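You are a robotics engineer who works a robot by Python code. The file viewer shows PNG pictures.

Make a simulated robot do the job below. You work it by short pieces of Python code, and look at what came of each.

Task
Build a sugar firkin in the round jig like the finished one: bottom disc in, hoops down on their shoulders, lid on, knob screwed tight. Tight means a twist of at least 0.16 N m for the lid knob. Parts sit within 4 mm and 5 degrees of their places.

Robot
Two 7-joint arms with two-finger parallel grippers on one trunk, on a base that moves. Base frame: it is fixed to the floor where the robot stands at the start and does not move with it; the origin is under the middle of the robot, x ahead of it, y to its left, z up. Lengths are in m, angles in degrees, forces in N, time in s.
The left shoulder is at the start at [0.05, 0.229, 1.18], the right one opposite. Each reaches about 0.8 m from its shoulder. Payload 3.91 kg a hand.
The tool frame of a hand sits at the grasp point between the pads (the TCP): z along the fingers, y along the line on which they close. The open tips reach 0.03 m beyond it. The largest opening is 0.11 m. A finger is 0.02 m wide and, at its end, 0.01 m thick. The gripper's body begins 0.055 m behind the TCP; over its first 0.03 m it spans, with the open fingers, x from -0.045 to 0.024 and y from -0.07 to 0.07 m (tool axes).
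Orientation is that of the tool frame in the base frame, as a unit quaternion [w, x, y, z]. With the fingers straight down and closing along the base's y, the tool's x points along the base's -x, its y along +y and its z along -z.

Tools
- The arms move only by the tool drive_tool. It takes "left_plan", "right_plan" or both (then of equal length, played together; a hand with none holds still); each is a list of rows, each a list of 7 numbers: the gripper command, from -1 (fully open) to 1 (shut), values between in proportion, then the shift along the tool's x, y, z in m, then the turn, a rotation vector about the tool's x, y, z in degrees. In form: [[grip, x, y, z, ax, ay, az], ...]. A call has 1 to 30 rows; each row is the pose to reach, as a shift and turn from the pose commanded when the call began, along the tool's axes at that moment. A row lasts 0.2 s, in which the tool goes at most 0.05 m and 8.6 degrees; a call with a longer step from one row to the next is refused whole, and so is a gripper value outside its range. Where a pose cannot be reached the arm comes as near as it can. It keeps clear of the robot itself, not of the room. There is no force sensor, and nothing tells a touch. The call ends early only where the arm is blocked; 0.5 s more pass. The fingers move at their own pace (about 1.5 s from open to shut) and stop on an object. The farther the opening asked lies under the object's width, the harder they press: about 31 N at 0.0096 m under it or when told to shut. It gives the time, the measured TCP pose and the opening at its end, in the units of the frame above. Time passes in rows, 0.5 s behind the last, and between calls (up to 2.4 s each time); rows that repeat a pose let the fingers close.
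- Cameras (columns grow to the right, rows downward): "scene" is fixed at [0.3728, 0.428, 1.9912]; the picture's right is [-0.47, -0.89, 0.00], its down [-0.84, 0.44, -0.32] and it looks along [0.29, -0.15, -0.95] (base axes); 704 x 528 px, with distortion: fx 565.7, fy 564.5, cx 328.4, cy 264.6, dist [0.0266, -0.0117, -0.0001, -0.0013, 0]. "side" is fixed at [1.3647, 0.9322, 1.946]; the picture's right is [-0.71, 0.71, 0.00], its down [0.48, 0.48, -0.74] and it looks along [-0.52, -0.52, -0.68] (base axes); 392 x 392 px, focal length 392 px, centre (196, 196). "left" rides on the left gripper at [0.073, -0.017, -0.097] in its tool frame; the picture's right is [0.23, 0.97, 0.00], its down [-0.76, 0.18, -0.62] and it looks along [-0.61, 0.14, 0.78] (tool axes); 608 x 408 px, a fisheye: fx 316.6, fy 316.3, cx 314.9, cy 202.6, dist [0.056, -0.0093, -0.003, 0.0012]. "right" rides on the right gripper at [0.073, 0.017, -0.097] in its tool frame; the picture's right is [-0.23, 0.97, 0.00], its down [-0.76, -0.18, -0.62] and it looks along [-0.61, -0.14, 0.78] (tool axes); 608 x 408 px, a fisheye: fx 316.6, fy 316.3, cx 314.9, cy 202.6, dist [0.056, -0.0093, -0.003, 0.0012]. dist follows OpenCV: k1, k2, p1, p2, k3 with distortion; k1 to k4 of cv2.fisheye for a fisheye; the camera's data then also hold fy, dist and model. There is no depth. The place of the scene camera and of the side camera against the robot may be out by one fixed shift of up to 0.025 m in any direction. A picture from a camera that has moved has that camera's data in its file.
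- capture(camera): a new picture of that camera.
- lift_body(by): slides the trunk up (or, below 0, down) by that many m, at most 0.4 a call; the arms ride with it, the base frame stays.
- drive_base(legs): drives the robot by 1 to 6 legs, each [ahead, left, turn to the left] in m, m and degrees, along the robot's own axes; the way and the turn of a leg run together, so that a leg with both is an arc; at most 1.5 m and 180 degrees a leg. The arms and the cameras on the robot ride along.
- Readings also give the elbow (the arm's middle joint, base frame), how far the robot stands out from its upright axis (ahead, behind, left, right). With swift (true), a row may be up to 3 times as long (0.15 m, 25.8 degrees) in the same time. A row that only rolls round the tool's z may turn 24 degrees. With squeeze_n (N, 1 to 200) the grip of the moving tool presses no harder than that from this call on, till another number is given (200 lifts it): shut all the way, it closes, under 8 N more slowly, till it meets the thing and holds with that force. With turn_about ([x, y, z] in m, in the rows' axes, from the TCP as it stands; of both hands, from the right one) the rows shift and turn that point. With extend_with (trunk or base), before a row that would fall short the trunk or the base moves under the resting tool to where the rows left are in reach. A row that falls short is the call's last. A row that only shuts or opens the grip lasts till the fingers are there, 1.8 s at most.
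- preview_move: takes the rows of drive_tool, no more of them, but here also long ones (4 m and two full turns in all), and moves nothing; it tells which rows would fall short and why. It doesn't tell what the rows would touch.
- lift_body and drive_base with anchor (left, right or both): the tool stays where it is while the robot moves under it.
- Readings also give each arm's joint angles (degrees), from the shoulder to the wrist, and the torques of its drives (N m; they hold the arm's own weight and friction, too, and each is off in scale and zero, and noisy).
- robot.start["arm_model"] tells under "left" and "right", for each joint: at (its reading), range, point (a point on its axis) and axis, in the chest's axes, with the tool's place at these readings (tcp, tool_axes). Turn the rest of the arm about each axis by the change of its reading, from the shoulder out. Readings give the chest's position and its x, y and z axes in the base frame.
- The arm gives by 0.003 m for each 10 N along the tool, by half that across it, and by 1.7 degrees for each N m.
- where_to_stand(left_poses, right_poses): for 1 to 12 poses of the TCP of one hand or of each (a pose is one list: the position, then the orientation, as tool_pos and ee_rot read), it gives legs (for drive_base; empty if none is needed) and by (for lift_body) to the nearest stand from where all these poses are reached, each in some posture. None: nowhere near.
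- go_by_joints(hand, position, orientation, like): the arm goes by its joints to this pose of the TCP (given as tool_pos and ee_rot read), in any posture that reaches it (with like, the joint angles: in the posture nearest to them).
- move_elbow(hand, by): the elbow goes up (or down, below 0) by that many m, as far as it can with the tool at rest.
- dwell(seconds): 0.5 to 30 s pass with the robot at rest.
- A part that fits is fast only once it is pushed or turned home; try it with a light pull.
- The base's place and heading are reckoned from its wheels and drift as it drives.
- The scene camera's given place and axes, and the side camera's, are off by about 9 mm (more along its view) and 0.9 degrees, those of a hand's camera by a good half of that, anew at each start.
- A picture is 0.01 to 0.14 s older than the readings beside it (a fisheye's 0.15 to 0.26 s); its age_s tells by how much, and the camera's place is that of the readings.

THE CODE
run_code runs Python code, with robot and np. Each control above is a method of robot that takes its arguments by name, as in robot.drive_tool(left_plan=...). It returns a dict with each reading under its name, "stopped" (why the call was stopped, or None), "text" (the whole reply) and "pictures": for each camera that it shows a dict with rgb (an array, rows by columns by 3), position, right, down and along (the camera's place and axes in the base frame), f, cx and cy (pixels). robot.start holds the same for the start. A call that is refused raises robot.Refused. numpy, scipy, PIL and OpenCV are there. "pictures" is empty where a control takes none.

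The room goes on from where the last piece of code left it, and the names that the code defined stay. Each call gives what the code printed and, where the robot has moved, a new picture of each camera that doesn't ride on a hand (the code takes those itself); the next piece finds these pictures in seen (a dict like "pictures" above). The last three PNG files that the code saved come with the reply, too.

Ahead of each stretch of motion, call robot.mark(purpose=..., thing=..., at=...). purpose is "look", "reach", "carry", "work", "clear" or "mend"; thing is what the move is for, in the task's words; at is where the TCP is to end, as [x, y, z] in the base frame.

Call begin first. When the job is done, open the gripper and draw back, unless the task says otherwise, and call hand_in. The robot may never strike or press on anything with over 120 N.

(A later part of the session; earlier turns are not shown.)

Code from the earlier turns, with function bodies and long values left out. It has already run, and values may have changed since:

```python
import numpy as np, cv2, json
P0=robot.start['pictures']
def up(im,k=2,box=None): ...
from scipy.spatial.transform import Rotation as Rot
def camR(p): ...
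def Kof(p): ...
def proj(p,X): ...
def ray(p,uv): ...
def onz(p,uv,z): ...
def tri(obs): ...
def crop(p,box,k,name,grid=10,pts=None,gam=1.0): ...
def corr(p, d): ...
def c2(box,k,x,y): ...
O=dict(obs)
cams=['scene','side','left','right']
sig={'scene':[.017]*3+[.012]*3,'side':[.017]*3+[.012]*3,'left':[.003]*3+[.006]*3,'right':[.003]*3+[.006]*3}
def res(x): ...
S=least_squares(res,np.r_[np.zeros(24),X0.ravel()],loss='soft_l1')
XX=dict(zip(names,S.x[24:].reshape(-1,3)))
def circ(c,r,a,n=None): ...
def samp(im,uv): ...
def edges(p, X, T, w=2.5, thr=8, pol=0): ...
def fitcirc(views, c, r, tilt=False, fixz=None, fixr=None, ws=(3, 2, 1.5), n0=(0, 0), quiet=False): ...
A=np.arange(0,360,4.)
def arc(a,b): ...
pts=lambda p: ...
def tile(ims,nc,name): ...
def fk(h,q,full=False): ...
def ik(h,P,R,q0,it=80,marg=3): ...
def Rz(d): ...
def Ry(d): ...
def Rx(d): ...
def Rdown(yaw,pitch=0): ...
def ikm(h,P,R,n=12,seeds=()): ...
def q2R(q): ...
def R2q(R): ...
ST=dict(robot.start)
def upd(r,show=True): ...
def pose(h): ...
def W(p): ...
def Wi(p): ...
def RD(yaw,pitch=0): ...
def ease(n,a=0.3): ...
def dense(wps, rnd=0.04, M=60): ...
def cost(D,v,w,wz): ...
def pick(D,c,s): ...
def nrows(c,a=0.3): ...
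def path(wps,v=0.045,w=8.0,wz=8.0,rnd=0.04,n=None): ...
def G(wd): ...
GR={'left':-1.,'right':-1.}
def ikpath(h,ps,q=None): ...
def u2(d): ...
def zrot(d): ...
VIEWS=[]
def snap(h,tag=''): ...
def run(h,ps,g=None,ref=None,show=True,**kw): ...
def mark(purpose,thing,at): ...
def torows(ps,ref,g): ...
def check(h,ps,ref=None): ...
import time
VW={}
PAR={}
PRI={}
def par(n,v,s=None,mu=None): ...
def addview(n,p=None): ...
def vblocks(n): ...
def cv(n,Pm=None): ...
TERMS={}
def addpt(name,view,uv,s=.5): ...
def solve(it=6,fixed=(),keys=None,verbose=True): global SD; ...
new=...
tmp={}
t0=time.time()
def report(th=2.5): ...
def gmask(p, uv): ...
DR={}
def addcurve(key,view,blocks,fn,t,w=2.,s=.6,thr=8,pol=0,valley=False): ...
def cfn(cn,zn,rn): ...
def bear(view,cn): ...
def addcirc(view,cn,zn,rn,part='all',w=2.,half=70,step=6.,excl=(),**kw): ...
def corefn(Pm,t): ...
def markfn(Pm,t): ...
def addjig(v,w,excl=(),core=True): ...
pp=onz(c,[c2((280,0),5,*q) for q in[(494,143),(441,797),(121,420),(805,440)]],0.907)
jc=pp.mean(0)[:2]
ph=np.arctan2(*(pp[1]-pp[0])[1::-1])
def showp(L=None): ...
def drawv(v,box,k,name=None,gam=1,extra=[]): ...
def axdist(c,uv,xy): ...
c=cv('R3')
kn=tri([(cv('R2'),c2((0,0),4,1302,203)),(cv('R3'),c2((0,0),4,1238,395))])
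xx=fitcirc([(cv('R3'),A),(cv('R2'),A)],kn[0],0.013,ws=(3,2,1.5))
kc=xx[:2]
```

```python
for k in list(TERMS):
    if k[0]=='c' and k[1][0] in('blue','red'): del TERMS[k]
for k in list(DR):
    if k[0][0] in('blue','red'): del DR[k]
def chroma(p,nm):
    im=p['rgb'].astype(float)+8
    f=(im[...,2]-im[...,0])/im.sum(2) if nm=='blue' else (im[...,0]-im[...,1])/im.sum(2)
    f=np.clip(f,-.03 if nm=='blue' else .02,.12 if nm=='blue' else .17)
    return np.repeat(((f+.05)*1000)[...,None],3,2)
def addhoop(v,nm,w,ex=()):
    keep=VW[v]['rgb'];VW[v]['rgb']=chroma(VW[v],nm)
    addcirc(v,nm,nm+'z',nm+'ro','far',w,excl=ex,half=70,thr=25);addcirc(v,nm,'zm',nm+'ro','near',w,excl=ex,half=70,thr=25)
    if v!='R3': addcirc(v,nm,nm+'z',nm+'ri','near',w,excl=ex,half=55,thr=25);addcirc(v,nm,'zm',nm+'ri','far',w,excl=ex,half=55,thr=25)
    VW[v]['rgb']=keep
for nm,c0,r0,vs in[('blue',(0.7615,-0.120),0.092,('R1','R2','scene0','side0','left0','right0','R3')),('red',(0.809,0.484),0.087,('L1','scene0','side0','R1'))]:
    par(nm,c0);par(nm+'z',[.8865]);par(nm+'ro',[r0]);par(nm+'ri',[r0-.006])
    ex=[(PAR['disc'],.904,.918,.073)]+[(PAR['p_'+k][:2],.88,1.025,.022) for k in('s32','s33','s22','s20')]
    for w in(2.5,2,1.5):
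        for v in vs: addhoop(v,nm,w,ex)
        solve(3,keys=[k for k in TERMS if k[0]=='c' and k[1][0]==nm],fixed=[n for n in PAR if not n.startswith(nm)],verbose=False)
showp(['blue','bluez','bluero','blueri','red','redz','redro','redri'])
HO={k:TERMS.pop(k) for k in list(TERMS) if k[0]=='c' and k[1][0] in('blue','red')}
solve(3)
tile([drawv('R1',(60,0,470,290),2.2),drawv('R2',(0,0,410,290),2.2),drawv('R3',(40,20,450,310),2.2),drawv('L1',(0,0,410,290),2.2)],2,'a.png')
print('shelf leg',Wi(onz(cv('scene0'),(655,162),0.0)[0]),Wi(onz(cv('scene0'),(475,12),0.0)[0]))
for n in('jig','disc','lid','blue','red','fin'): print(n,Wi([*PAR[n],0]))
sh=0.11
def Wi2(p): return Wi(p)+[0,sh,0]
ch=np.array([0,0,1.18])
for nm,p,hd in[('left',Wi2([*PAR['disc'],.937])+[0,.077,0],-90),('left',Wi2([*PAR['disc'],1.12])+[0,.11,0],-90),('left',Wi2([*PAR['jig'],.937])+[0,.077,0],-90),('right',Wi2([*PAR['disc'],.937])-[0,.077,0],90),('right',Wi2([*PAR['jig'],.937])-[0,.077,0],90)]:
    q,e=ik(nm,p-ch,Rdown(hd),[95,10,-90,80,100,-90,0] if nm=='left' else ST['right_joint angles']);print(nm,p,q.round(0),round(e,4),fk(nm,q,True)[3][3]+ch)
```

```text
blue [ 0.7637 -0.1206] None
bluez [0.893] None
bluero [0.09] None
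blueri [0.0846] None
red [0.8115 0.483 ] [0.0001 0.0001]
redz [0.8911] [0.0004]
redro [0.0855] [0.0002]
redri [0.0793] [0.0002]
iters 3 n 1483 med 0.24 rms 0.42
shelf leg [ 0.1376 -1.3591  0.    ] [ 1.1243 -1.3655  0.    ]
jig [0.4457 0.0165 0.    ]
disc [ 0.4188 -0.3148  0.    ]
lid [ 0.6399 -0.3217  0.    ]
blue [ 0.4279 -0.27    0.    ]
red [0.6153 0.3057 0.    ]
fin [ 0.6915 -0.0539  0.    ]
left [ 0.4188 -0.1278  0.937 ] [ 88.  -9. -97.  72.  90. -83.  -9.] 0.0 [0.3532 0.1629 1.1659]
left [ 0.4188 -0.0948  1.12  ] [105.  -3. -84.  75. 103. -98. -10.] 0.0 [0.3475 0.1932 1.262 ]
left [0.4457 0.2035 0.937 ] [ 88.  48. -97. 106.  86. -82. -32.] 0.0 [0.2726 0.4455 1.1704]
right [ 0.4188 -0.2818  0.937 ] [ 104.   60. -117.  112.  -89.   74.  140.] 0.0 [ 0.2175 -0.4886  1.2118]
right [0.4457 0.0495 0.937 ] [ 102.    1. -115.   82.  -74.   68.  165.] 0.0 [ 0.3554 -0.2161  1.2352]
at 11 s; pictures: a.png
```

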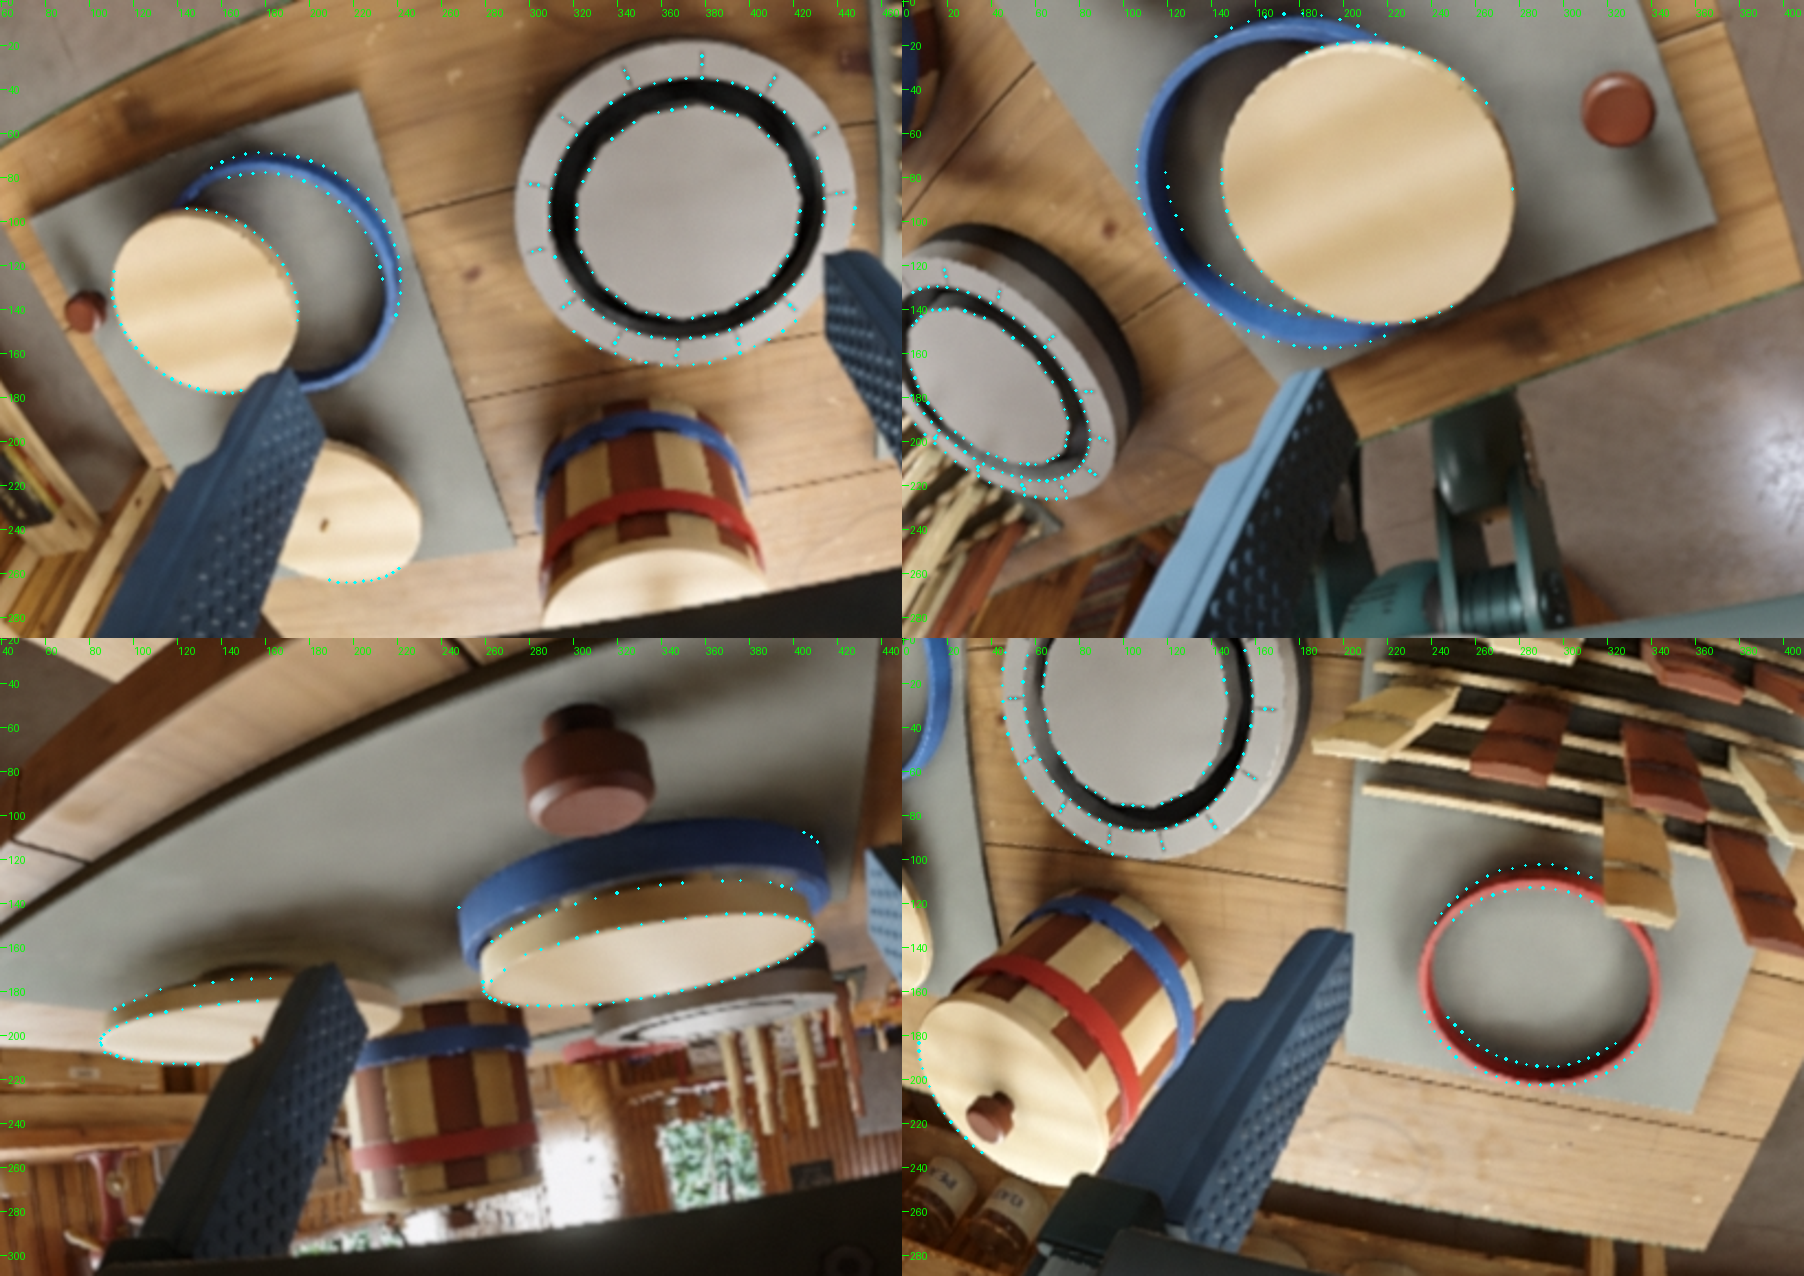

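```python
mark('reach','bottom disc',pose('right')[0])
r=upd(robot.drive_base(legs=[[0,-0.11,0]],anchor='right'));print(r['text'])
B0=np.array([*r['robot x, y, heading'][:2],0]);HD=r['robot x, y, heading'][2]
# views taken before this step belong to an earlier base epoch
par('ep1',[0,0,0],[.004,.004,.008])
for n in('L1','R1','R2','R3'): VW[n]['epoch']=1
PRI['ep0']=(np.zeros(3),np.array([.009,.009,.017]))
AX=HD+105   # bearing of the left hand from the disc centre
Pl=np.r_[PAR['disc'],1.11]+0.12*u2(AX);Rl=Rdown(AX+180)
ch=np.array(ST['chest position']);Rc=np.array(ST['chest axes']).T
qL,e=ik('left',Rc.T@(Pl-ch),Rc.T@Rl,[100,0,-90,80,100,-90,0]);print(qL,e)
q0=np.array(ST['left_joint angles'])
for t in np.linspace(0,1,9):
    p,R_,ax,pt=fk('left',q0+(qL-q0)*t,True);print(round(t,2),p+[0,0,1.18],R_[:,2].round(2),pt[3]+[0,0,1.18])
```

```text
t 13.7 stopped None
  left [0.6625, 0.3387, 1.214] [0.0, -0.118, 0.993, 0.0] w 0.1101 [-29.1, 132.6, 44.5, 91.6, 126.6, -95.0, 29.8]
  right [0.7754, -0.3382, 0.9598] [-0.262, 0.674, -0.633, -0.275] w 0.11 [97.7, 88.3, -113.5, 99.3, -45.6, 63.8, 93.6]
time_s: 13.7
left_tool_pos: [0.6625, 0.3387, 1.214]
left_ee_rot: [0.0, -0.118, 0.993, 0.0]
left_width: 0.1101
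left_joint angles: [-29.1, 132.6, 44.5, 91.6, 126.6, -95.0, 29.8]
left_joint torques: [8.09, 5.53, 3.91, -3.13, -0.07, 0.19, 0.05]
left_elbow: [0.3673, 0.405, 1.3666]
right_tool_pos: [0.7754, -0.3382, 0.9598]
right_ee_rot: [-0.262, 0.674, -0.633, -0.275]
right_width: 0.11
right_joint angles: [97.7, 88.3, -113.5, 99.3, -45.6, 63.8, 93.6]
right_joint torques: [6.96, -1.54, 6.59, 0.62, 0.66, 0.12, -0.05]
right_elbow: [0.513, -0.5736, 1.1769]
trunk travel left (down, up): [-0.4, 0.103]
robot x, y, heading: [0.3106, -0.0713, 13.6]
stands out: [0.482, 0.295, 0.521, 0.592]
chest position: [0.3108, -0.0678, 1.1807]
chest axes: [[0.9726, 0.2326, 0.0], [-0.2326, 0.9726, 0.0002], [0.0, -0.0002, 1.0]]
[105.8444   0.269  -85.9244  85.0036 105.4932 -95.3273  11.1671] 5.8523464382110946e-05
0.0 [0.436  0.3137 1.2135] [ 0.  0. -1.] [0.1696 0.4476 1.3655]
0.12 [0.4041 0.4251 1.2064] [ 0.1  -0.16 -0.98] [0.0979 0.5033 1.3177]
0.25 [0.3835 0.4735 1.1508] [ 0.16 -0.37 -0.91] [0.0651 0.534  1.2368]
0.38 [0.3998 0.4475 1.0843] [ 0.15 -0.58 -0.8 ] [0.0831 0.5365 1.1507]
0.5 [0.4414 0.3564 1.0479] [ 0.05 -0.73 -0.69] [0.1457 0.5103 1.0894]
0.62 [0.4731 0.2259 1.0555] [-0.13 -0.75 -0.65] [0.2308 0.4583 1.0741]
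0.75 [0.4677 0.0902 1.0874] [-0.27 -0.61 -0.74] [0.3085 0.386  1.1092]
0.88 [ 0.4288 -0.0198  1.1107] [-0.24 -0.34 -0.91] [0.3523 0.3007 1.1816]
1.0 [ 0.3878 -0.0857  1.1093] [-0. -0. -1.] [0.3479 0.2105 1.266 ]
at 14 s; pictures: scene, side
```

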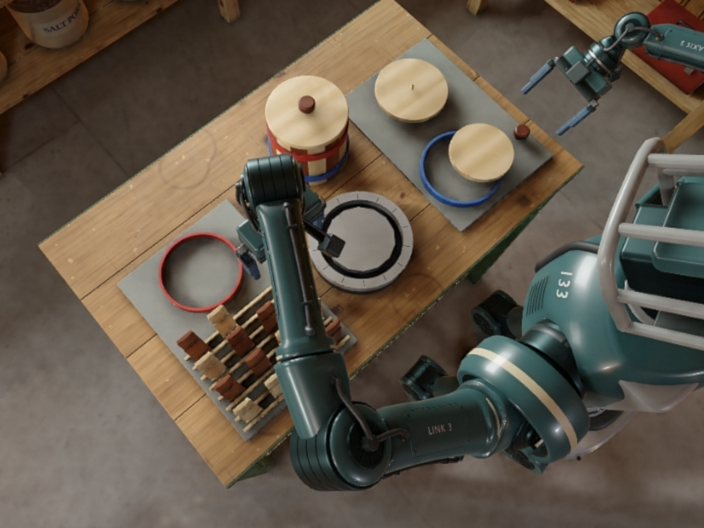

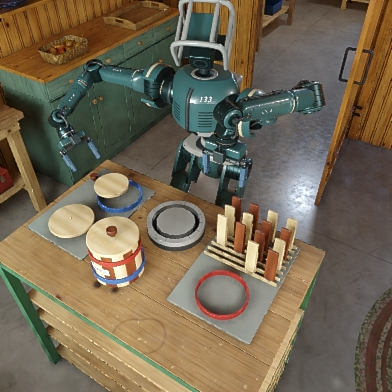

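```python
HP=np.array([[x,y,z] for x in(-.011,.011) for y in(-.066,.066) for z in(.03,)]+[[x,y,-.055] for x in(-.045,.024) for y in(-.07,.07)]+[[.095,0,-.075]])
res_=[]
for z in(1.14,1.18,1.22):
  for rad in(0.12,0.2):
    Pl=np.r_[PAR['disc'],z]+rad*u2(AX)
    for j1 in(95,110,125,140,155):
        q,e=ik('left',Rc.T@(Pl-ch),Rc.T@Rl,[j1,0,-j1+15,80,100,-90,0])
        if e>3e-4: continue
        lo=9;dev=0;p0=fk('left',q0)[0];p1=fk('left',q)[0];zl=9
        for t in np.linspace(0,1,21):
            p,R_=fk('left',q0+(q-q0)*t)
            zl=min(zl,p[2]+1.18)
            if p[1]>0.18: lo=min(lo,(p+HP@R_.T)[:,2].min()+1.18)
            d=(p1-p0)/np.linalg.norm(p1-p0);s_=np.clip((p-p0)@d,0,np.linalg.norm(p1-p0));dev=max(dev,np.linalg.norm(p-p0-s_*d))
        print(z,rad,q.round(0),'low over rack %.3f tcp min %.3f dev %.2f'%(lo,zl,dev))
```

```text
1.14 0.12 [ 105.   -1.  -80.   82.  104. -102.   11.] low over rack 0.985 tcp min 1.054 dev 0.19
1.14 0.12 [112.  -0. -88.  82. 112. -95.   9.] low over rack 0.999 tcp min 1.069 dev 0.18
1.14 0.12 [119.  -0. -96.  82. 120. -88.   6.] low over rack 1.011 tcp min 1.082 dev 0.17
1.14 0.12 [ 126.   -1. -104.   82.  128.  -82.    2.] low over rack 1.023 tcp min 1.095 dev 0.17
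1.14 0.12 [ 132.   -4. -112.   82.  136.  -77.   -3.] low over rack 1.032 tcp min 1.105 dev 0.16
1.14 0.2 [ 104.   14.  -78.  100.  107. -103.   15.] low over rack 1.012 tcp min 1.079 dev 0.17
1.14 0.2 [113.  15. -87. 100. 113. -94.  12.] low over rack 1.025 tcp min 1.094 dev 0.16
1.14 0.2 [122.  14. -97. 100. 120. -87.   8.] low over rack 1.036 tcp min 1.106 dev 0.16
1.14 0.2 [ 130.   13. -106.  100.  128.  -80.    3.] low over rack 1.046 tcp min 1.117 dev 0.15
1.14 0.2 [ 137.   10. -114.  100.  135.  -74.   -2.] low over rack 1.055 tcp min 1.126 dev 0.14
1.18 0.12 [ 109.   -2.  -77.   78.  106. -105.   10.] low over rack 1.004 tcp min 1.074 dev 0.19
1.18 0.12 [116.  -1. -85.  78. 114. -99.   7.] low over rack 1.016 tcp min 1.087 dev 0.18
1.18 0.12 [122.  -1. -94.  78. 123. -93.   4.] low over rack 1.027 tcp min 1.099 dev 0.17
1.18 0.12 [ 129.   -2. -102.   78.  131.  -87.   -0.] low over rack 1.037 tcp min 1.109 dev 0.17
1.18 0.12 [ 135.   -4. -110.   78.  139.  -82.   -5.] low over rack 1.045 tcp min 1.118 dev 0.16
1.18 0.2 [ 108.   12.  -75.   96.  110. -106.   14.] low over rack 1.032 tcp min 1.100 dev 0.17
1.18 0.2 [116.  14. -85.  96. 117. -98.  10.] low over rack 1.044 tcp min 1.112 dev 0.16
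1.18 0.2 [125.  14. -95.  96. 124. -91.   6.] low over rack 1.054 tcp min 1.124 dev 0.16
1.18 0.2 [ 133.   13. -104.   96.  131.  -84.    1.] low over rack 1.063 tcp min 1.133 dev 0.15
1.18 0.2 [ 140.   10. -113.   96.  139.  -79.   -5.] low over rack 1.069 tcp min 1.141 dev 0.14
1.22 0.12 [ 113.   -4.  -75.   73.  109. -109.    8.] low over rack 1.019 tcp min 1.090 dev 0.19
1.22 0.12 [ 119.   -2.  -83.   73.  117. -103.    5.] low over rack 1.030 tcp min 1.102 dev 0.18
1.22 0.12 [126.  -2. -92.  73. 125. -97.   1.] low over rack 1.041 tcp min 1.113 dev 0.18
1.22 0.12 [ 132.   -3. -101.   73.  134.  -92.   -3.] low over rack 1.048 tcp min 1.121 dev 0.17
1.22 0.12 [ 138.   -4. -109.   73.  142.  -88.   -8.] low over rack 1.055 tcp min 1.128 dev 0.16
1.22 0.2 [ 111.   11.  -72.   91.  113. -110.   12.] low over rack 1.049 tcp min 1.117 dev 0.17
1.22 0.2 [ 120.   13.  -82.   91.  120. -103.    8.] low over rack 1.059 tcp min 1.129 dev 0.16
1.22 0.2 [128.  13. -93.  91. 127. -96.   4.] low over rack 1.069 tcp min 1.139 dev 0.16
1.22 0.2 [ 136.   12. -102.   91.  135.  -89.   -2.] low over rack 1.075 tcp min 1.146 dev 0.15
1.22 0.2 [ 143.   10. -111.   91.  142.  -84.   -7.] low over rack 1.081 tcp min 1.153 dev 0.15
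at 14 s; pictures: none, as the robot has not moved
```

```python
Pl=np.r_[PAR['disc'],1.19]+0.2*u2(AX)
q,e=ik('left',Rc.T@(Pl-ch),Rc.T@Rl,[145,0,-130,80,100,-90,0]);print(q)
mark('reach','bottom disc',Pl)
r=upd(robot.go_by_joints(hand='left',position=[float(x) for x in Pl],orientation=R2q(Rl),like=[float(x) for x in q]));print(r['text'])
a=snap('left','to disc');addview('L2',a);up(a['rgb']).save('a.png')
b=snap('right','low disc 2');addview('R4',b);up(b['rgb']).save('b.png')
```

```text
[ 136.3492   11.9054 -106.6239   94.5556  134.8939  -83.6546   -1.7539]
t 19.6 stopped None
  left [0.6683, 0.0104, 1.1906] [-0.001, 0.508, 0.861, -0.001] w 0.1101 [132.9, 12.8, -102.6, 94.3, 131.7, -86.5, 0.8]
  right [0.7754, -0.338, 0.9598] [-0.262, 0.674, -0.633, -0.275] w 0.11 [88.7, 88.3, -104.3, 99.3, -45.9, 64.0, 93.7]
time_s: 19.6
left_tool_pos: [0.6683, 0.0104, 1.1906]
left_ee_rot: [-0.001, 0.508, 0.861, -0.001]
left_width: 0.1101
left_joint angles: [132.9, 12.8, -102.6, 94.3, 131.7, -86.5, 0.8]
left_joint torques: [8.39, 3.26, 3.43, -3.94, -0.01, 0.29, 0.01]
left_elbow: [0.5157, 0.2648, 1.3868]
right_tool_pos: [0.7754, -0.338, 0.9598]
right_ee_rot: [-0.262, 0.674, -0.633, -0.275]
right_width: 0.11
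right_joint angles: [88.7, 88.3, -104.3, 99.3, -45.9, 64.0, 93.7]
right_joint torques: [7.19, 1.06, 6.56, 0.89, 0.62, 0.1, -0.03]
right_elbow: [0.512, -0.5709, 1.1759]
trunk travel left (down, up): [-0.4, 0.103]
robot x, y, heading: [0.3106, -0.0711, 13.6]
stands out: [0.46, 0.295, 0.336, 0.592]
chest position: [0.3106, -0.0676, 1.1809]
chest axes: [[0.9726, 0.2326, 0.0001], [-0.2326, 0.9726, 0.0001], [-0.0001, -0.0001, 1.0]]
at 20 s; pictures: scene, side, a.png, b.png
```

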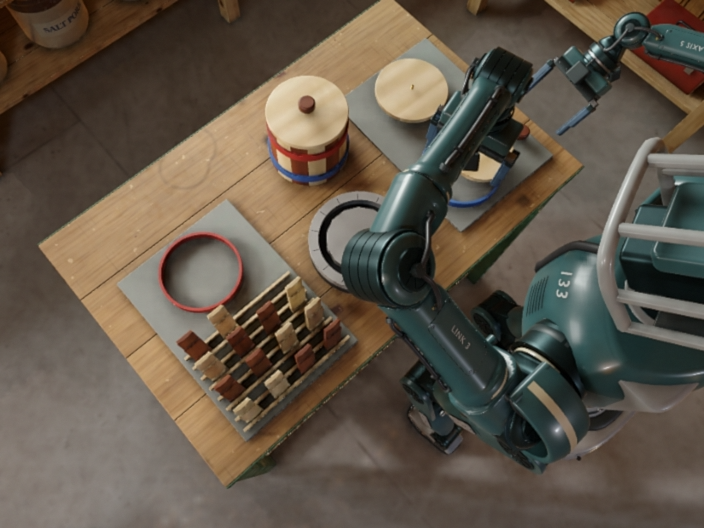

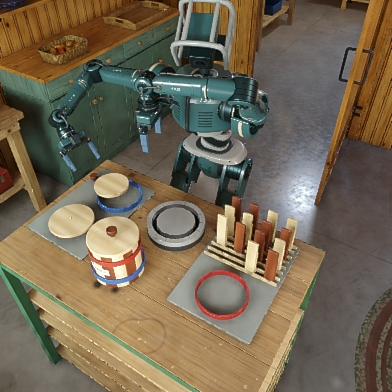

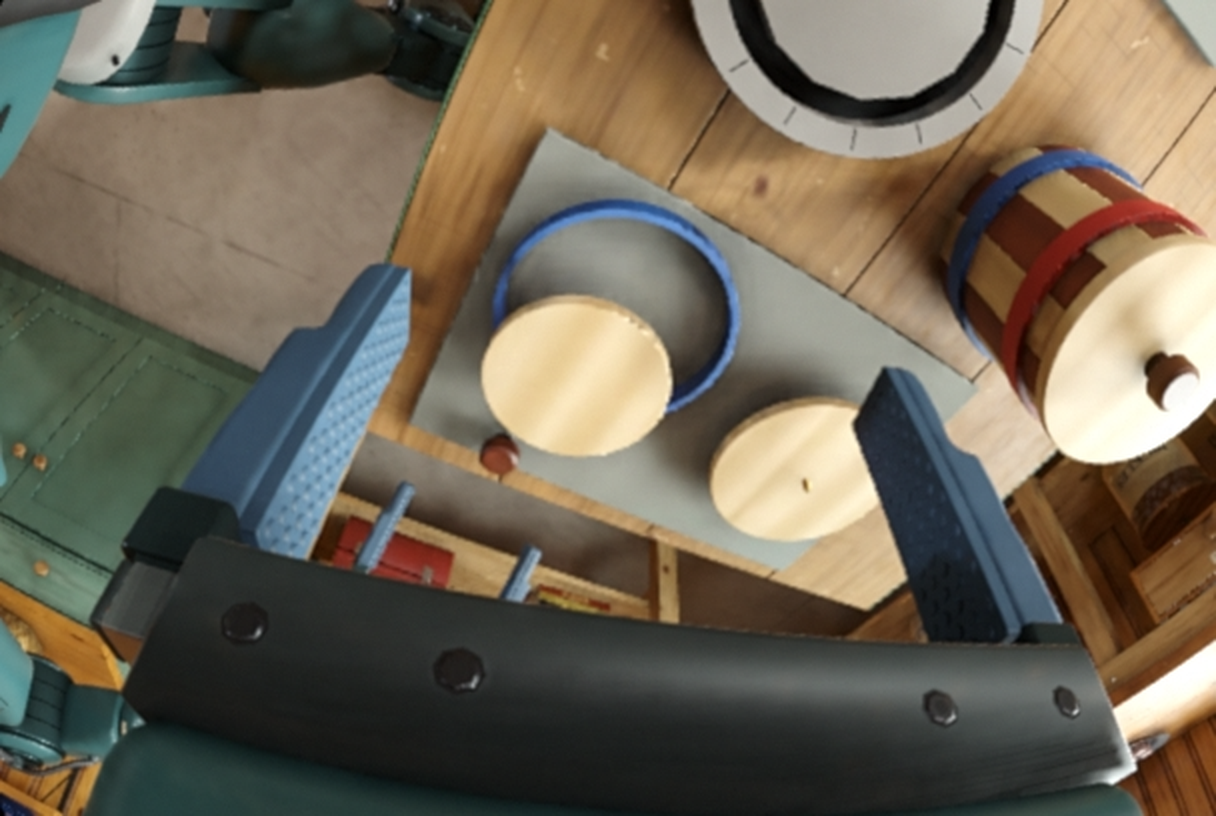

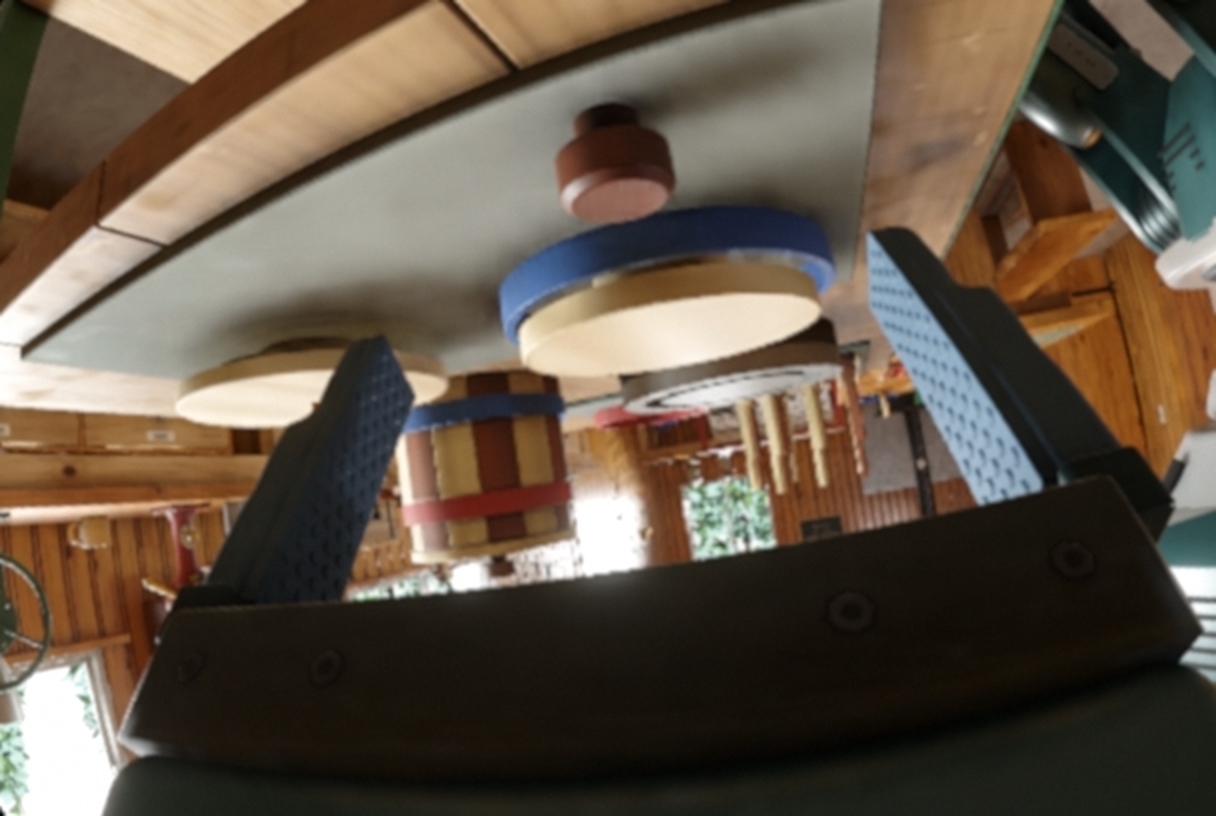

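```python
def addparts(v,w,disc=True,lid=True,fin=True,jig=True,low=False):
    if jig: addjig(v,w)
    if disc: addcirc(v,'disc','dz','dr','all' if low else 'far',w);addcirc(v,'disc','dzb','dr','near',w,half=55)
    if lid: addcirc(v,'lid','lz','lr','all' if low else 'far',w);addcirc(v,'lid','lzb','lr','near',w,half=55)
    if fin: addcirc(v,'fin','fz','lr','far',w)
for n,xy in {'MR1':(549,129),'MR2':(411,424),'MR3':(779,570),'MR4':(977,388),'knot':(762,185),'spot':(603,51),'ML4':(1208,64)}.items(): addpt(n,'L2',c2((0,0),2,*xy),1.0)
addpt('MR3','R4',c2((0,0),2,23,358),1.0);addpt('MR1','R4',c2((0,0),2,852,277),1.0)
solve(4)
for w in(3,2,1.5):
    addparts('L2',w);addparts('R4',w,fin=False,jig=False,low=True);solve(3)
report();showp()
def fingerpts(p,w):
    X=np.array([[x,s*(w/2+y),z] for s in(1,-1) for x in(-.01,.01) for y,z in((0,.03),(.01,.03),(0,0),(0,-.03))])
    return p['tcp']+X@p['R'].T
ims=[]
for v in('L2','R2'):
    c=corr(VW[v],PAR['cam_'+VW[v]['cam']]);u=proj(c,fingerpts(VW[v],.11));u0=proj(VW[v],fingerpts(VW[v],.11))
    for j in(0,8):
        m=u[j:j+8].mean(0).astype(int);ims.append(crop(VW[v],(m[0]-70,m[1]-70,m[0]+70,m[1]+70),5,None,gam=.7,pts=[u,(u0,(255,0,0))]))
tile(ims,2,'a.png')
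```

```text
iters 4 n 1501 med 0.24 rms 0.42
iters 3 n 1769 med 0.25 rms 0.49
iters 3 n 1766 med 0.24 rms 0.47
iters 3 n 1764 med 0.25 rms 0.45
cam_scene [ 0.0056  0.0021 -0.0048  0.0006  0.0061  0.0052] [0.0025 0.0024 0.0023 0.0019 0.002  0.002 ]
cam_side [ 0.0005 -0.0081  0.004  -0.0004 -0.007   0.0018] [0.0042 0.003  0.0033 0.002  0.0028 0.0018]
cam_left [-0.0031 -0.0041 -0.0007  0.0018 -0.0109 -0.0008] [0.0008 0.0013 0.001  0.0014 0.0014 0.0015]
cam_right [ 0.0018  0.0009  0.0035 -0.0077  0.0026  0.0064] [0.0006 0.0011 0.001  0.0011 0.0015 0.0011]
ep0 [ 0.0023 -0.0014 -0.0043] [0.001  0.0012 0.002 ]
zs [1.0207] [0.0012]
zm [0.8682] [0.0012]
jig [0.7133 0.1598] [0.0009 0.0009]
jz [0.907] [0.0012]
jzc [0.9069] [0.0012]
jri [0.0874] [0.0002]
jro [0.1082] [0.0002]
jap [0.0701] [0.0001]
jph [0.0078] [0.0021]
disc [ 0.7645 -0.1682] [0.0006 0.0008]
dz [0.9166] [0.0012]
dzb [0.9047] [0.0011]
dr [0.0691] [0.0001]
lid [ 0.9805 -0.123 ] [0.0009 0.001 ]
lz [0.902] [0.0011]
lzb [0.8923] [0.0011]
lr [0.0832] [0.0002]
fin [0.9682 0.1491] [0.0012 0.0011]
fz [1.0219] [0.0013]
blue [ 0.7637 -0.1206] None
bluez [0.893] None
bluero [0.09] None
blueri [0.0846] None
red [0.8115 0.483 ] None
redz [0.8911] None
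redro [0.0855] None
redri [0.0793] None
ep1 [-0.0008 -0.0022  0.0002] [0.0008 0.0012 0.0017]
at 20 s; pictures: a.png
```

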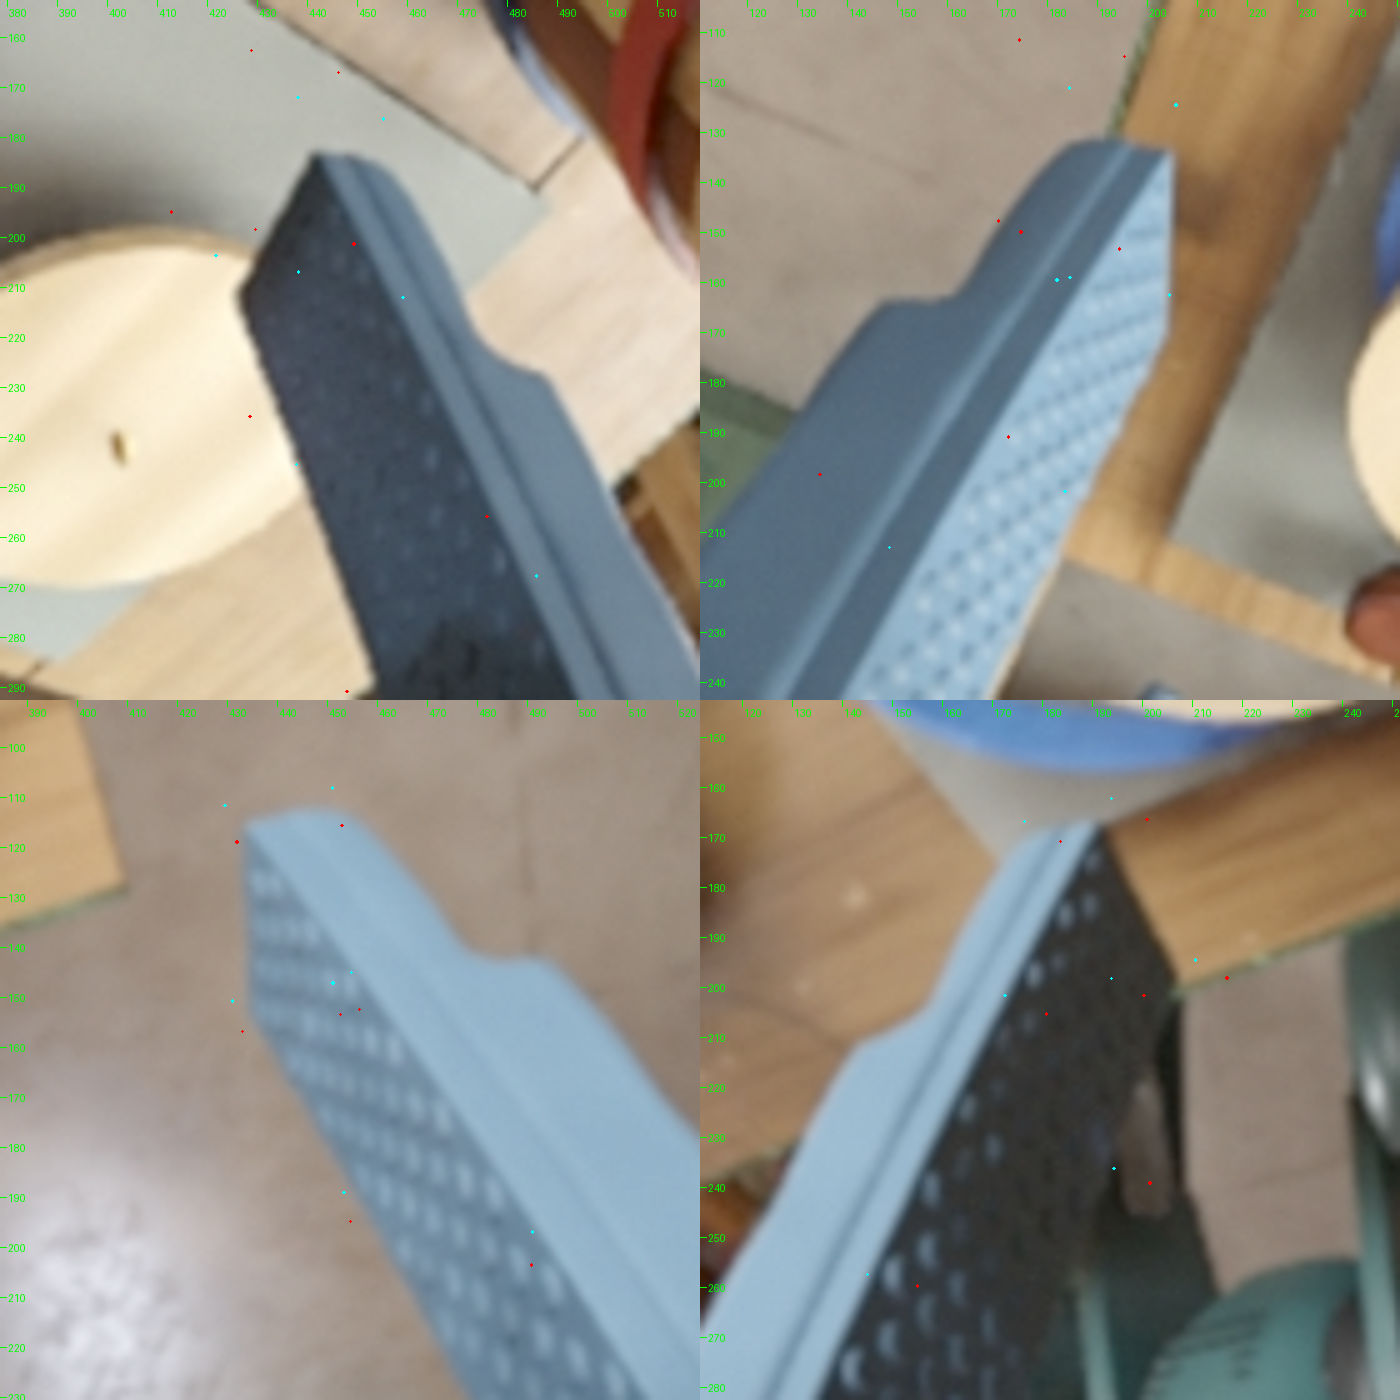

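```python
par('fing',[.01,.055,.027],[.001,.001,.004])
FC={'L2':[(1,1,(441.5,183.1)),(-1,1,(426.1,211.7)),(1,-1,(204.9,133.9)),(-1,-1,(203.9,169.5))],
    'R2':[(1,1,(431.7,115.5)),(-1,1,(432.5,153.5)),(1,-1,(190.9,167.3)),(-1,-1,(207.1,198.5))]}
def toolcam(p,Pm=None):
    # calibrated camera in the tool frame
    Pm=Pm or PAR;return corr(TC[p if isinstance(p,str) else p['cam']],Pm['cam_'+(p if isinstance(p,str) else p['cam'])])
TC={}
for h in('left','right'):
    Ls=[p for p in VIEWS if p['cam']==h]
    print(h,[np.round(p['R'].T@(p['position']-p['tcp']),4) for p in Ls]);print([np.round(camR(p)@p['R'],3)[2] for p in Ls])
    q=dict(Ls[0]);q['position']=np.mean([p['R'].T@(p['position']-p['tcp']) for p in Ls],0);M=np.mean([camR(p)@p['R'] for p in Ls],0)
    q['right'],q['down'],q['along']=M;q.pop('rgb');TC[h]=q
for v,L in FC.items():
    h=VW[v]['cam'];sg=np.array([[a,b,1] for a,b,_ in L]);uv=np.array([u for _,_,u in L])
    TERMS['f',v]=(None,['fing','cam_'+h],lambda c,Pm,h=h,sg=sg,uv=uv:((proj(toolcam(h,Pm),sg*Pm['fing'])-uv)/1.0).ravel())
solve(5);showp(['fing','cam_left','cam_right','zm','zs','jig','jz','disc','dz','dzb','ep1'])
for v in FC: print(TERMS['f',v][2](None,PAR))
```

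```text
left [array([ 0.0734, -0.0167, -0.0981]), array([ 0.0715, -0.0155, -0.0961])]
[array([-0.608,  0.142,  0.782]), array([-0.606,  0.141,  0.783])]
right [array([ 0.0733,  0.0149, -0.0987]), array([ 0.0735,  0.0166, -0.0964]), array([ 0.0729,  0.0174, -0.097 ]), array([ 0.0731,  0.0165, -0.0959])]
[array([-0.605, -0.14 ,  0.784]), array([-0.606, -0.141,  0.783]), array([-0.607, -0.141,  0.782]), array([-0.609, -0.14 ,  0.781])]
iters 3 n 1780 med 0.24 rms 0.45
fing [0.0093 0.0548 0.0244] [0.0002 0.0004 0.0015]
cam_left [-0.0037 -0.0051 -0.0006  0.0013 -0.0109 -0.0016] [0.0003 0.0009 0.0009 0.0013 0.0013 0.0013]
cam_right [ 0.0021  0.0013  0.0036 -0.0074  0.0026  0.0061] [0.0003 0.0009 0.0009 0.001  0.0013 0.001 ]
zm [0.8685] [0.001]
zs [1.0208] [0.0011]
jig [0.7126 0.1595] [0.0007 0.0006]
jz [0.9073] [0.001]
disc [ 0.764  -0.1682] [0.0006 0.0007]
dz [0.9168] [0.001]
dzb [0.905] [0.0009]
ep1 [-0.0014 -0.0024  0.0009] [0.0007 0.001  0.0016]
[-0.1042 -1.2475 -0.7088 -0.4033  0.2151  0.1981  0.1506  0.4512]
[ 0.4452  0.4451  0.8854 -0.091  -0.2172  0.3987 -0.0031 -0.0722]
at 20 s; pictures: none, as the robot has not moved
```

```python
for n in list(PRI):
    if n.startswith('v_'): PRI[n]=(np.zeros(6),np.array([.0007]*3+[.0015]*3))
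def addview(n,p=None):
    if p is not None:
        p=dict(p,epoch=None)
        if p['cam'] in TC:   # average the two noisy readings of the camera's place
            p['position']=(p['position']+p['tcp']+p['R']@TC[p['cam']]['position'])/2
        VW[n]=p
    if VW[n]['cam'] in('left','right'): par('v_'+n,np.zeros(6),[.0006]*3+[.0015]*3)
TC['left']['position']=np.array([.073,-.0168,-.097]);TC['right']['position']=np.array([.073,.0168,-.097])
solve(3)
CMD={h:pose(h) for h in('left','right')};LOG=[]
def blend(h,k=.4):
    P,R=pose(h);Pc,Rc_=CMD[h]
    CMD[h]=(Pc+k*(P-Pc),Rot.from_rotvec(k*Rot.from_matrix(R@Rc_.T).as_rotvec()).as_matrix()@Rc_)
def drive(plans,g={},free=True,chk=True,**kw):
    rows={h+'_plan':torows(ps,CMD[h],g.get(h,GR[h])) for h,ps in plans.items()}
    if chk:
        t=robot.preview_move(**rows)['text']
        if 'would fall short' in t: raise RuntimeError(t)
    r=upd(robot.drive_tool(**rows,**kw),False)
    for h,ps in plans.items():
        GR[h]=rows[h+'_plan'][-1][0];P,R=pose(h);CMD[h]=ps[-1]
        dP=(P-ps[-1][0])*1e3;dR=np.degrees(Rot.from_matrix(R@ps[-1][1].T).as_rotvec());LOG.append((h,free,dP,dR))
        print(f"t {r['time_s']} {h} n{len(ps)} stop {r['stopped']} dP {dP.round(1)} dR {dR.round(2)} w {r[h+'_width']} q {np.round(r[h+'_joint angles']).astype(int).tolist()} chest {r['chest position'][2]}")
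        if r['stopped']: CMD[h]=(P,R);print(r['text'])
        elif free: blend(h)
    return r
def path2(wl,wr,**kw):
    n=max(len(path(wl,**kw)),len(path(wr,**kw)));return {'left':path(wl,n=n,**kw),'right':path(wr,n=n,**kw)}
def pair(c,z,rad,ax,tilt=0):
    c=np.r_[c[:2],z];return (c+rad*u2(ax),Rdown(ax+180,tilt)),(c-rad*u2(ax),Rdown(ax,tilt))
dc=PAR['disc'].copy()
l1,r1=pair(dc,0.985,0.095,AX);l2,r2=pair(dc,0.934,0.087,AX)
pl=path2([CMD['left'],l1,l2],[CMD['right'],(r1[0]-[0,0,.015],Rdown(AX,8)),r2],v=.04,rnd=.03)
print(len(pl['left']));print(ikpath('right',pl['right'])[-1].round(0),ikpath('left',pl['left'])[-1].round(0))
mark('reach','bottom disc',r2[0])
r=drive(pl,{'left':G(.045),'right':G(.045)})
a=snap('left','disc pre');addview('L3',a);b=snap('right','disc pre');addview('R5',b)
up(a['rgb']).save('a.png');up(b['rgb']).save('b.png')
```

```text
iters 3 n 1780 med 0.25 rms 0.45
10
[  96.   59. -108.  106.  -91.   77.  121.    0.] [ 107.  -13. -120.   80.  115.  -62.    7.    0.]
t 21.9 left n10 stop None dP [ 1.5 -0.4 -2.1] dR [-0.22 -0.14 -0.19] w 0.0443 q [106, -12, -119, 79, 114, -63, 7] chest 1.1812
t 21.9 right n10 stop None dP [0.9 1.6 0.4] dR [0.22 0.14 0.06] w 0.0448 q [95, 59, -106, 106, -91, 77, 121] chest 1.1812
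at 22 s; pictures: scene, side, a.png, b.png
```

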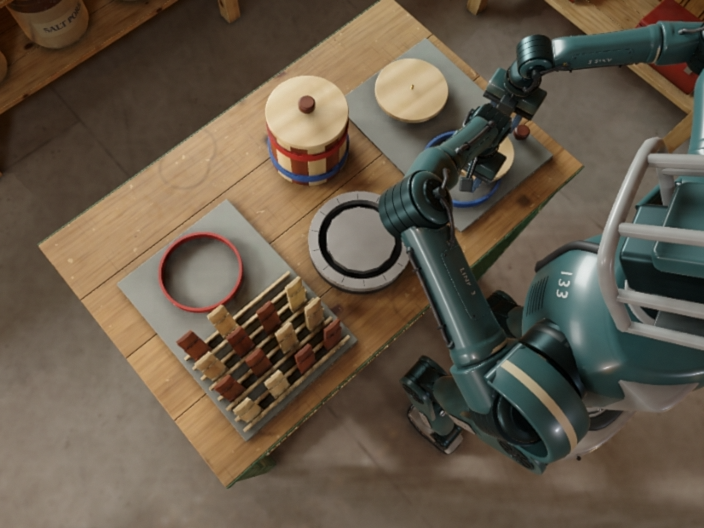

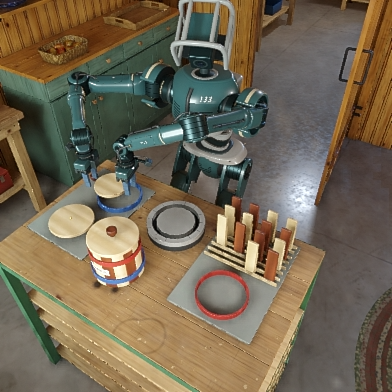

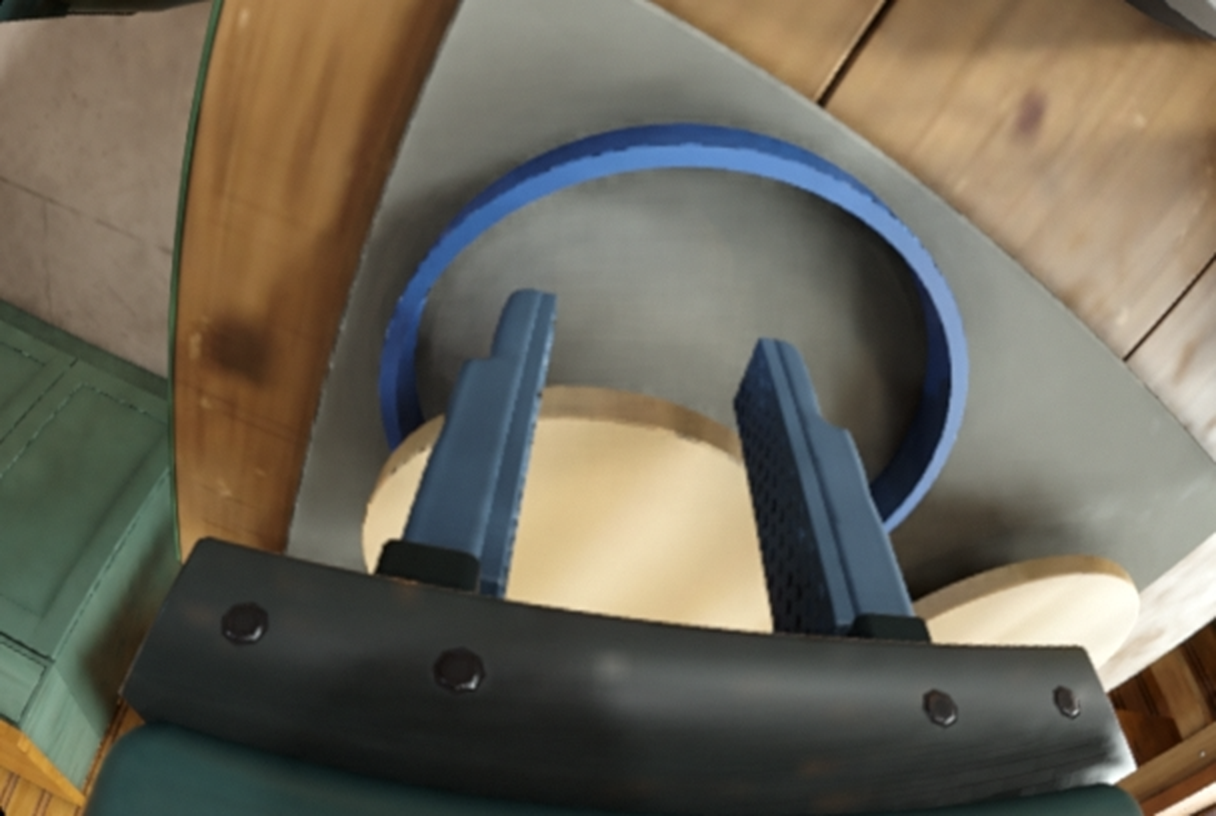

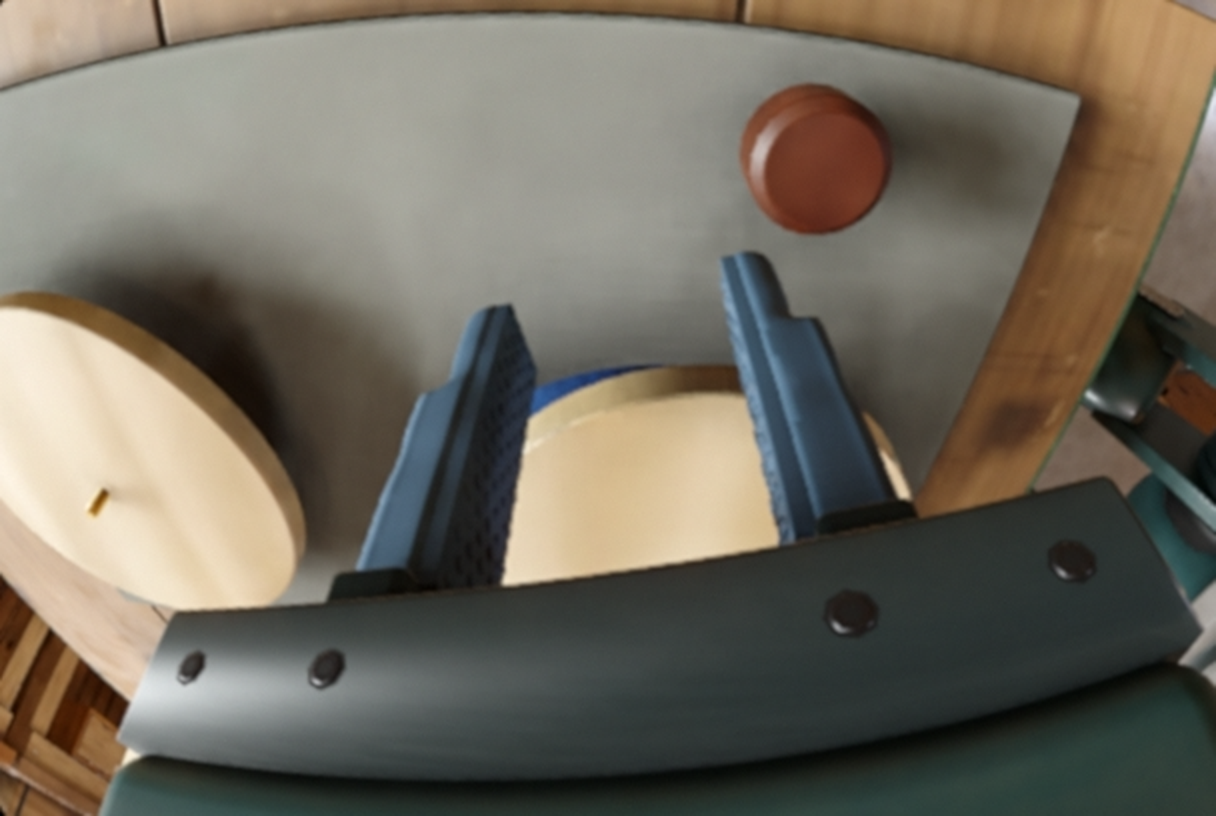

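```python
addpt('MR2','R5',c2((0,0),2,1081,97),1.0);addpt('knot','L3',c2((0,0),2,1029,113),1.5)
par('blue',[.7625,-.1225]);par('bluez',[.8868]);par('bluero',[.0905]);par('blueri',[.0845])
par('knob',[.7715,-.287]);par('kz',[.8992]);par('kr',[.0135])
for w in(5,3,2,1.5):
    for v in('L3','R5'):
        addcirc(v,'disc','dz','dr','near',w,half=80,step=3,thr=4);addcirc(v,'disc','dzb','dr','near',w,half=60,step=3,thr=4)
    addcirc('R5','lid','lz','lr','all',w);addcirc('R5','lid','lzb','lr','near',w,half=55)
    addcirc('L3','lid','lz','lr','all',w,thr=4);addcirc('L3','lid','lzb','lr','near',w,half=55)
    ex=[(PAR['disc'],.904,.918,.073)]
    addcirc('L3','blue','bluez','blueri','near',w,excl=ex,half=130,thr=5);addcirc('L3','blue','zm','bluero','near',w,excl=ex,half=45);addcirc('L3','blue','bluez','bluero','all',w,excl=ex,thr=5)
    for v in('R3','R4'): addcirc(v,'blue','zm','bluero','near',w,half=70,thr=4,excl=[(PAR['knob'],.87,.9,.02)]);addcirc(v,'blue','bluez','bluero','near',min(w,2),half=70,thr=4)
    addcirc('R2','blue','bluez','bluero','far',min(w,3),excl=ex);addcirc('R2','blue','zm','blueri','far',min(w,3),excl=ex,half=50,thr=4)
    for v in('R2','R3','R4','R5'): addcirc(v,'knob','kz','kr','all',min(w,3),step=15,thr=3)
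    solve(3)
report();showp(['fing','cam_left','cam_right','zm','zs','jig','jz','disc','dz','dzb','dr','blue','bluez','bluero','blueri','knob','kz','kr','lid','lz','v_L3','v_R5'])
drawv('L3',(150,30,608,340),3.5,'a.png');drawv('R5',(0,20,480,320),3.3,'b.png')
```

```text
iters 3 n 2112 med 0.28 rms 0.8
iters 3 n 2163 med 0.27 rms 0.71
iters 3 n 2160 med 0.27 rms 0.6
iters 3 n 2159 med 0.27 rms 0.54
bad ('p', 'ML1', 'R3') [2.1 3.9]
bad ('c', ('disc', 'dz', 'dr'), 'L3') [ 1.9 -2.   1.7 -2.1 -1.7 -1.1]
fing [0.0095 0.0559 0.0274] [0.0002 0.0003 0.0012]
cam_left [-0.0036 -0.006  -0.0012  0.0017 -0.0084 -0.0031] [0.0003 0.0007 0.0008 0.0012 0.0013 0.0012]
cam_right [ 0.0017 -0.0006  0.0035 -0.0086  0.003   0.006 ] [0.0003 0.0007 0.0008 0.001  0.0012 0.0009]
zm [0.8682] [0.0009]
zs [1.0194] [0.001]
jig [0.7116 0.1613] [0.0006 0.0005]
jz [0.9052] [0.0009]
disc [ 0.7644 -0.167 ] [0.0004 0.0004]
dz [0.9145] [0.0009]
dzb [0.9027] [0.0009]
dr [0.0693] [0.0001]
blue [ 0.7613 -0.1205] [0.0004 0.0004]
bluez [0.8884] [0.0009]
bluero [0.0892] [0.0002]
blueri [0.084] [0.0002]
knob [ 0.772  -0.2859] [0.0004 0.0005]
kz [0.8969] [0.0008]
kr [0.0143] [0.0001]
lid [ 0.9804 -0.1207] [0.0006 0.0006]
lz [0.9002] [0.0009]
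v_L3 [-0.0002  0.0009 -0.0015 -0.0004  0.0002 -0.0011] [0.0004 0.0004 0.0004 0.0013 0.0013 0.0012]
v_R5 [ 0.0001 -0.0005 -0.0008 -0.0015 -0.0029  0.0023] [0.0004 0.0005 0.0004 0.0014 0.0012 0.0011]
at 22 s; pictures: a.png, b.png
```

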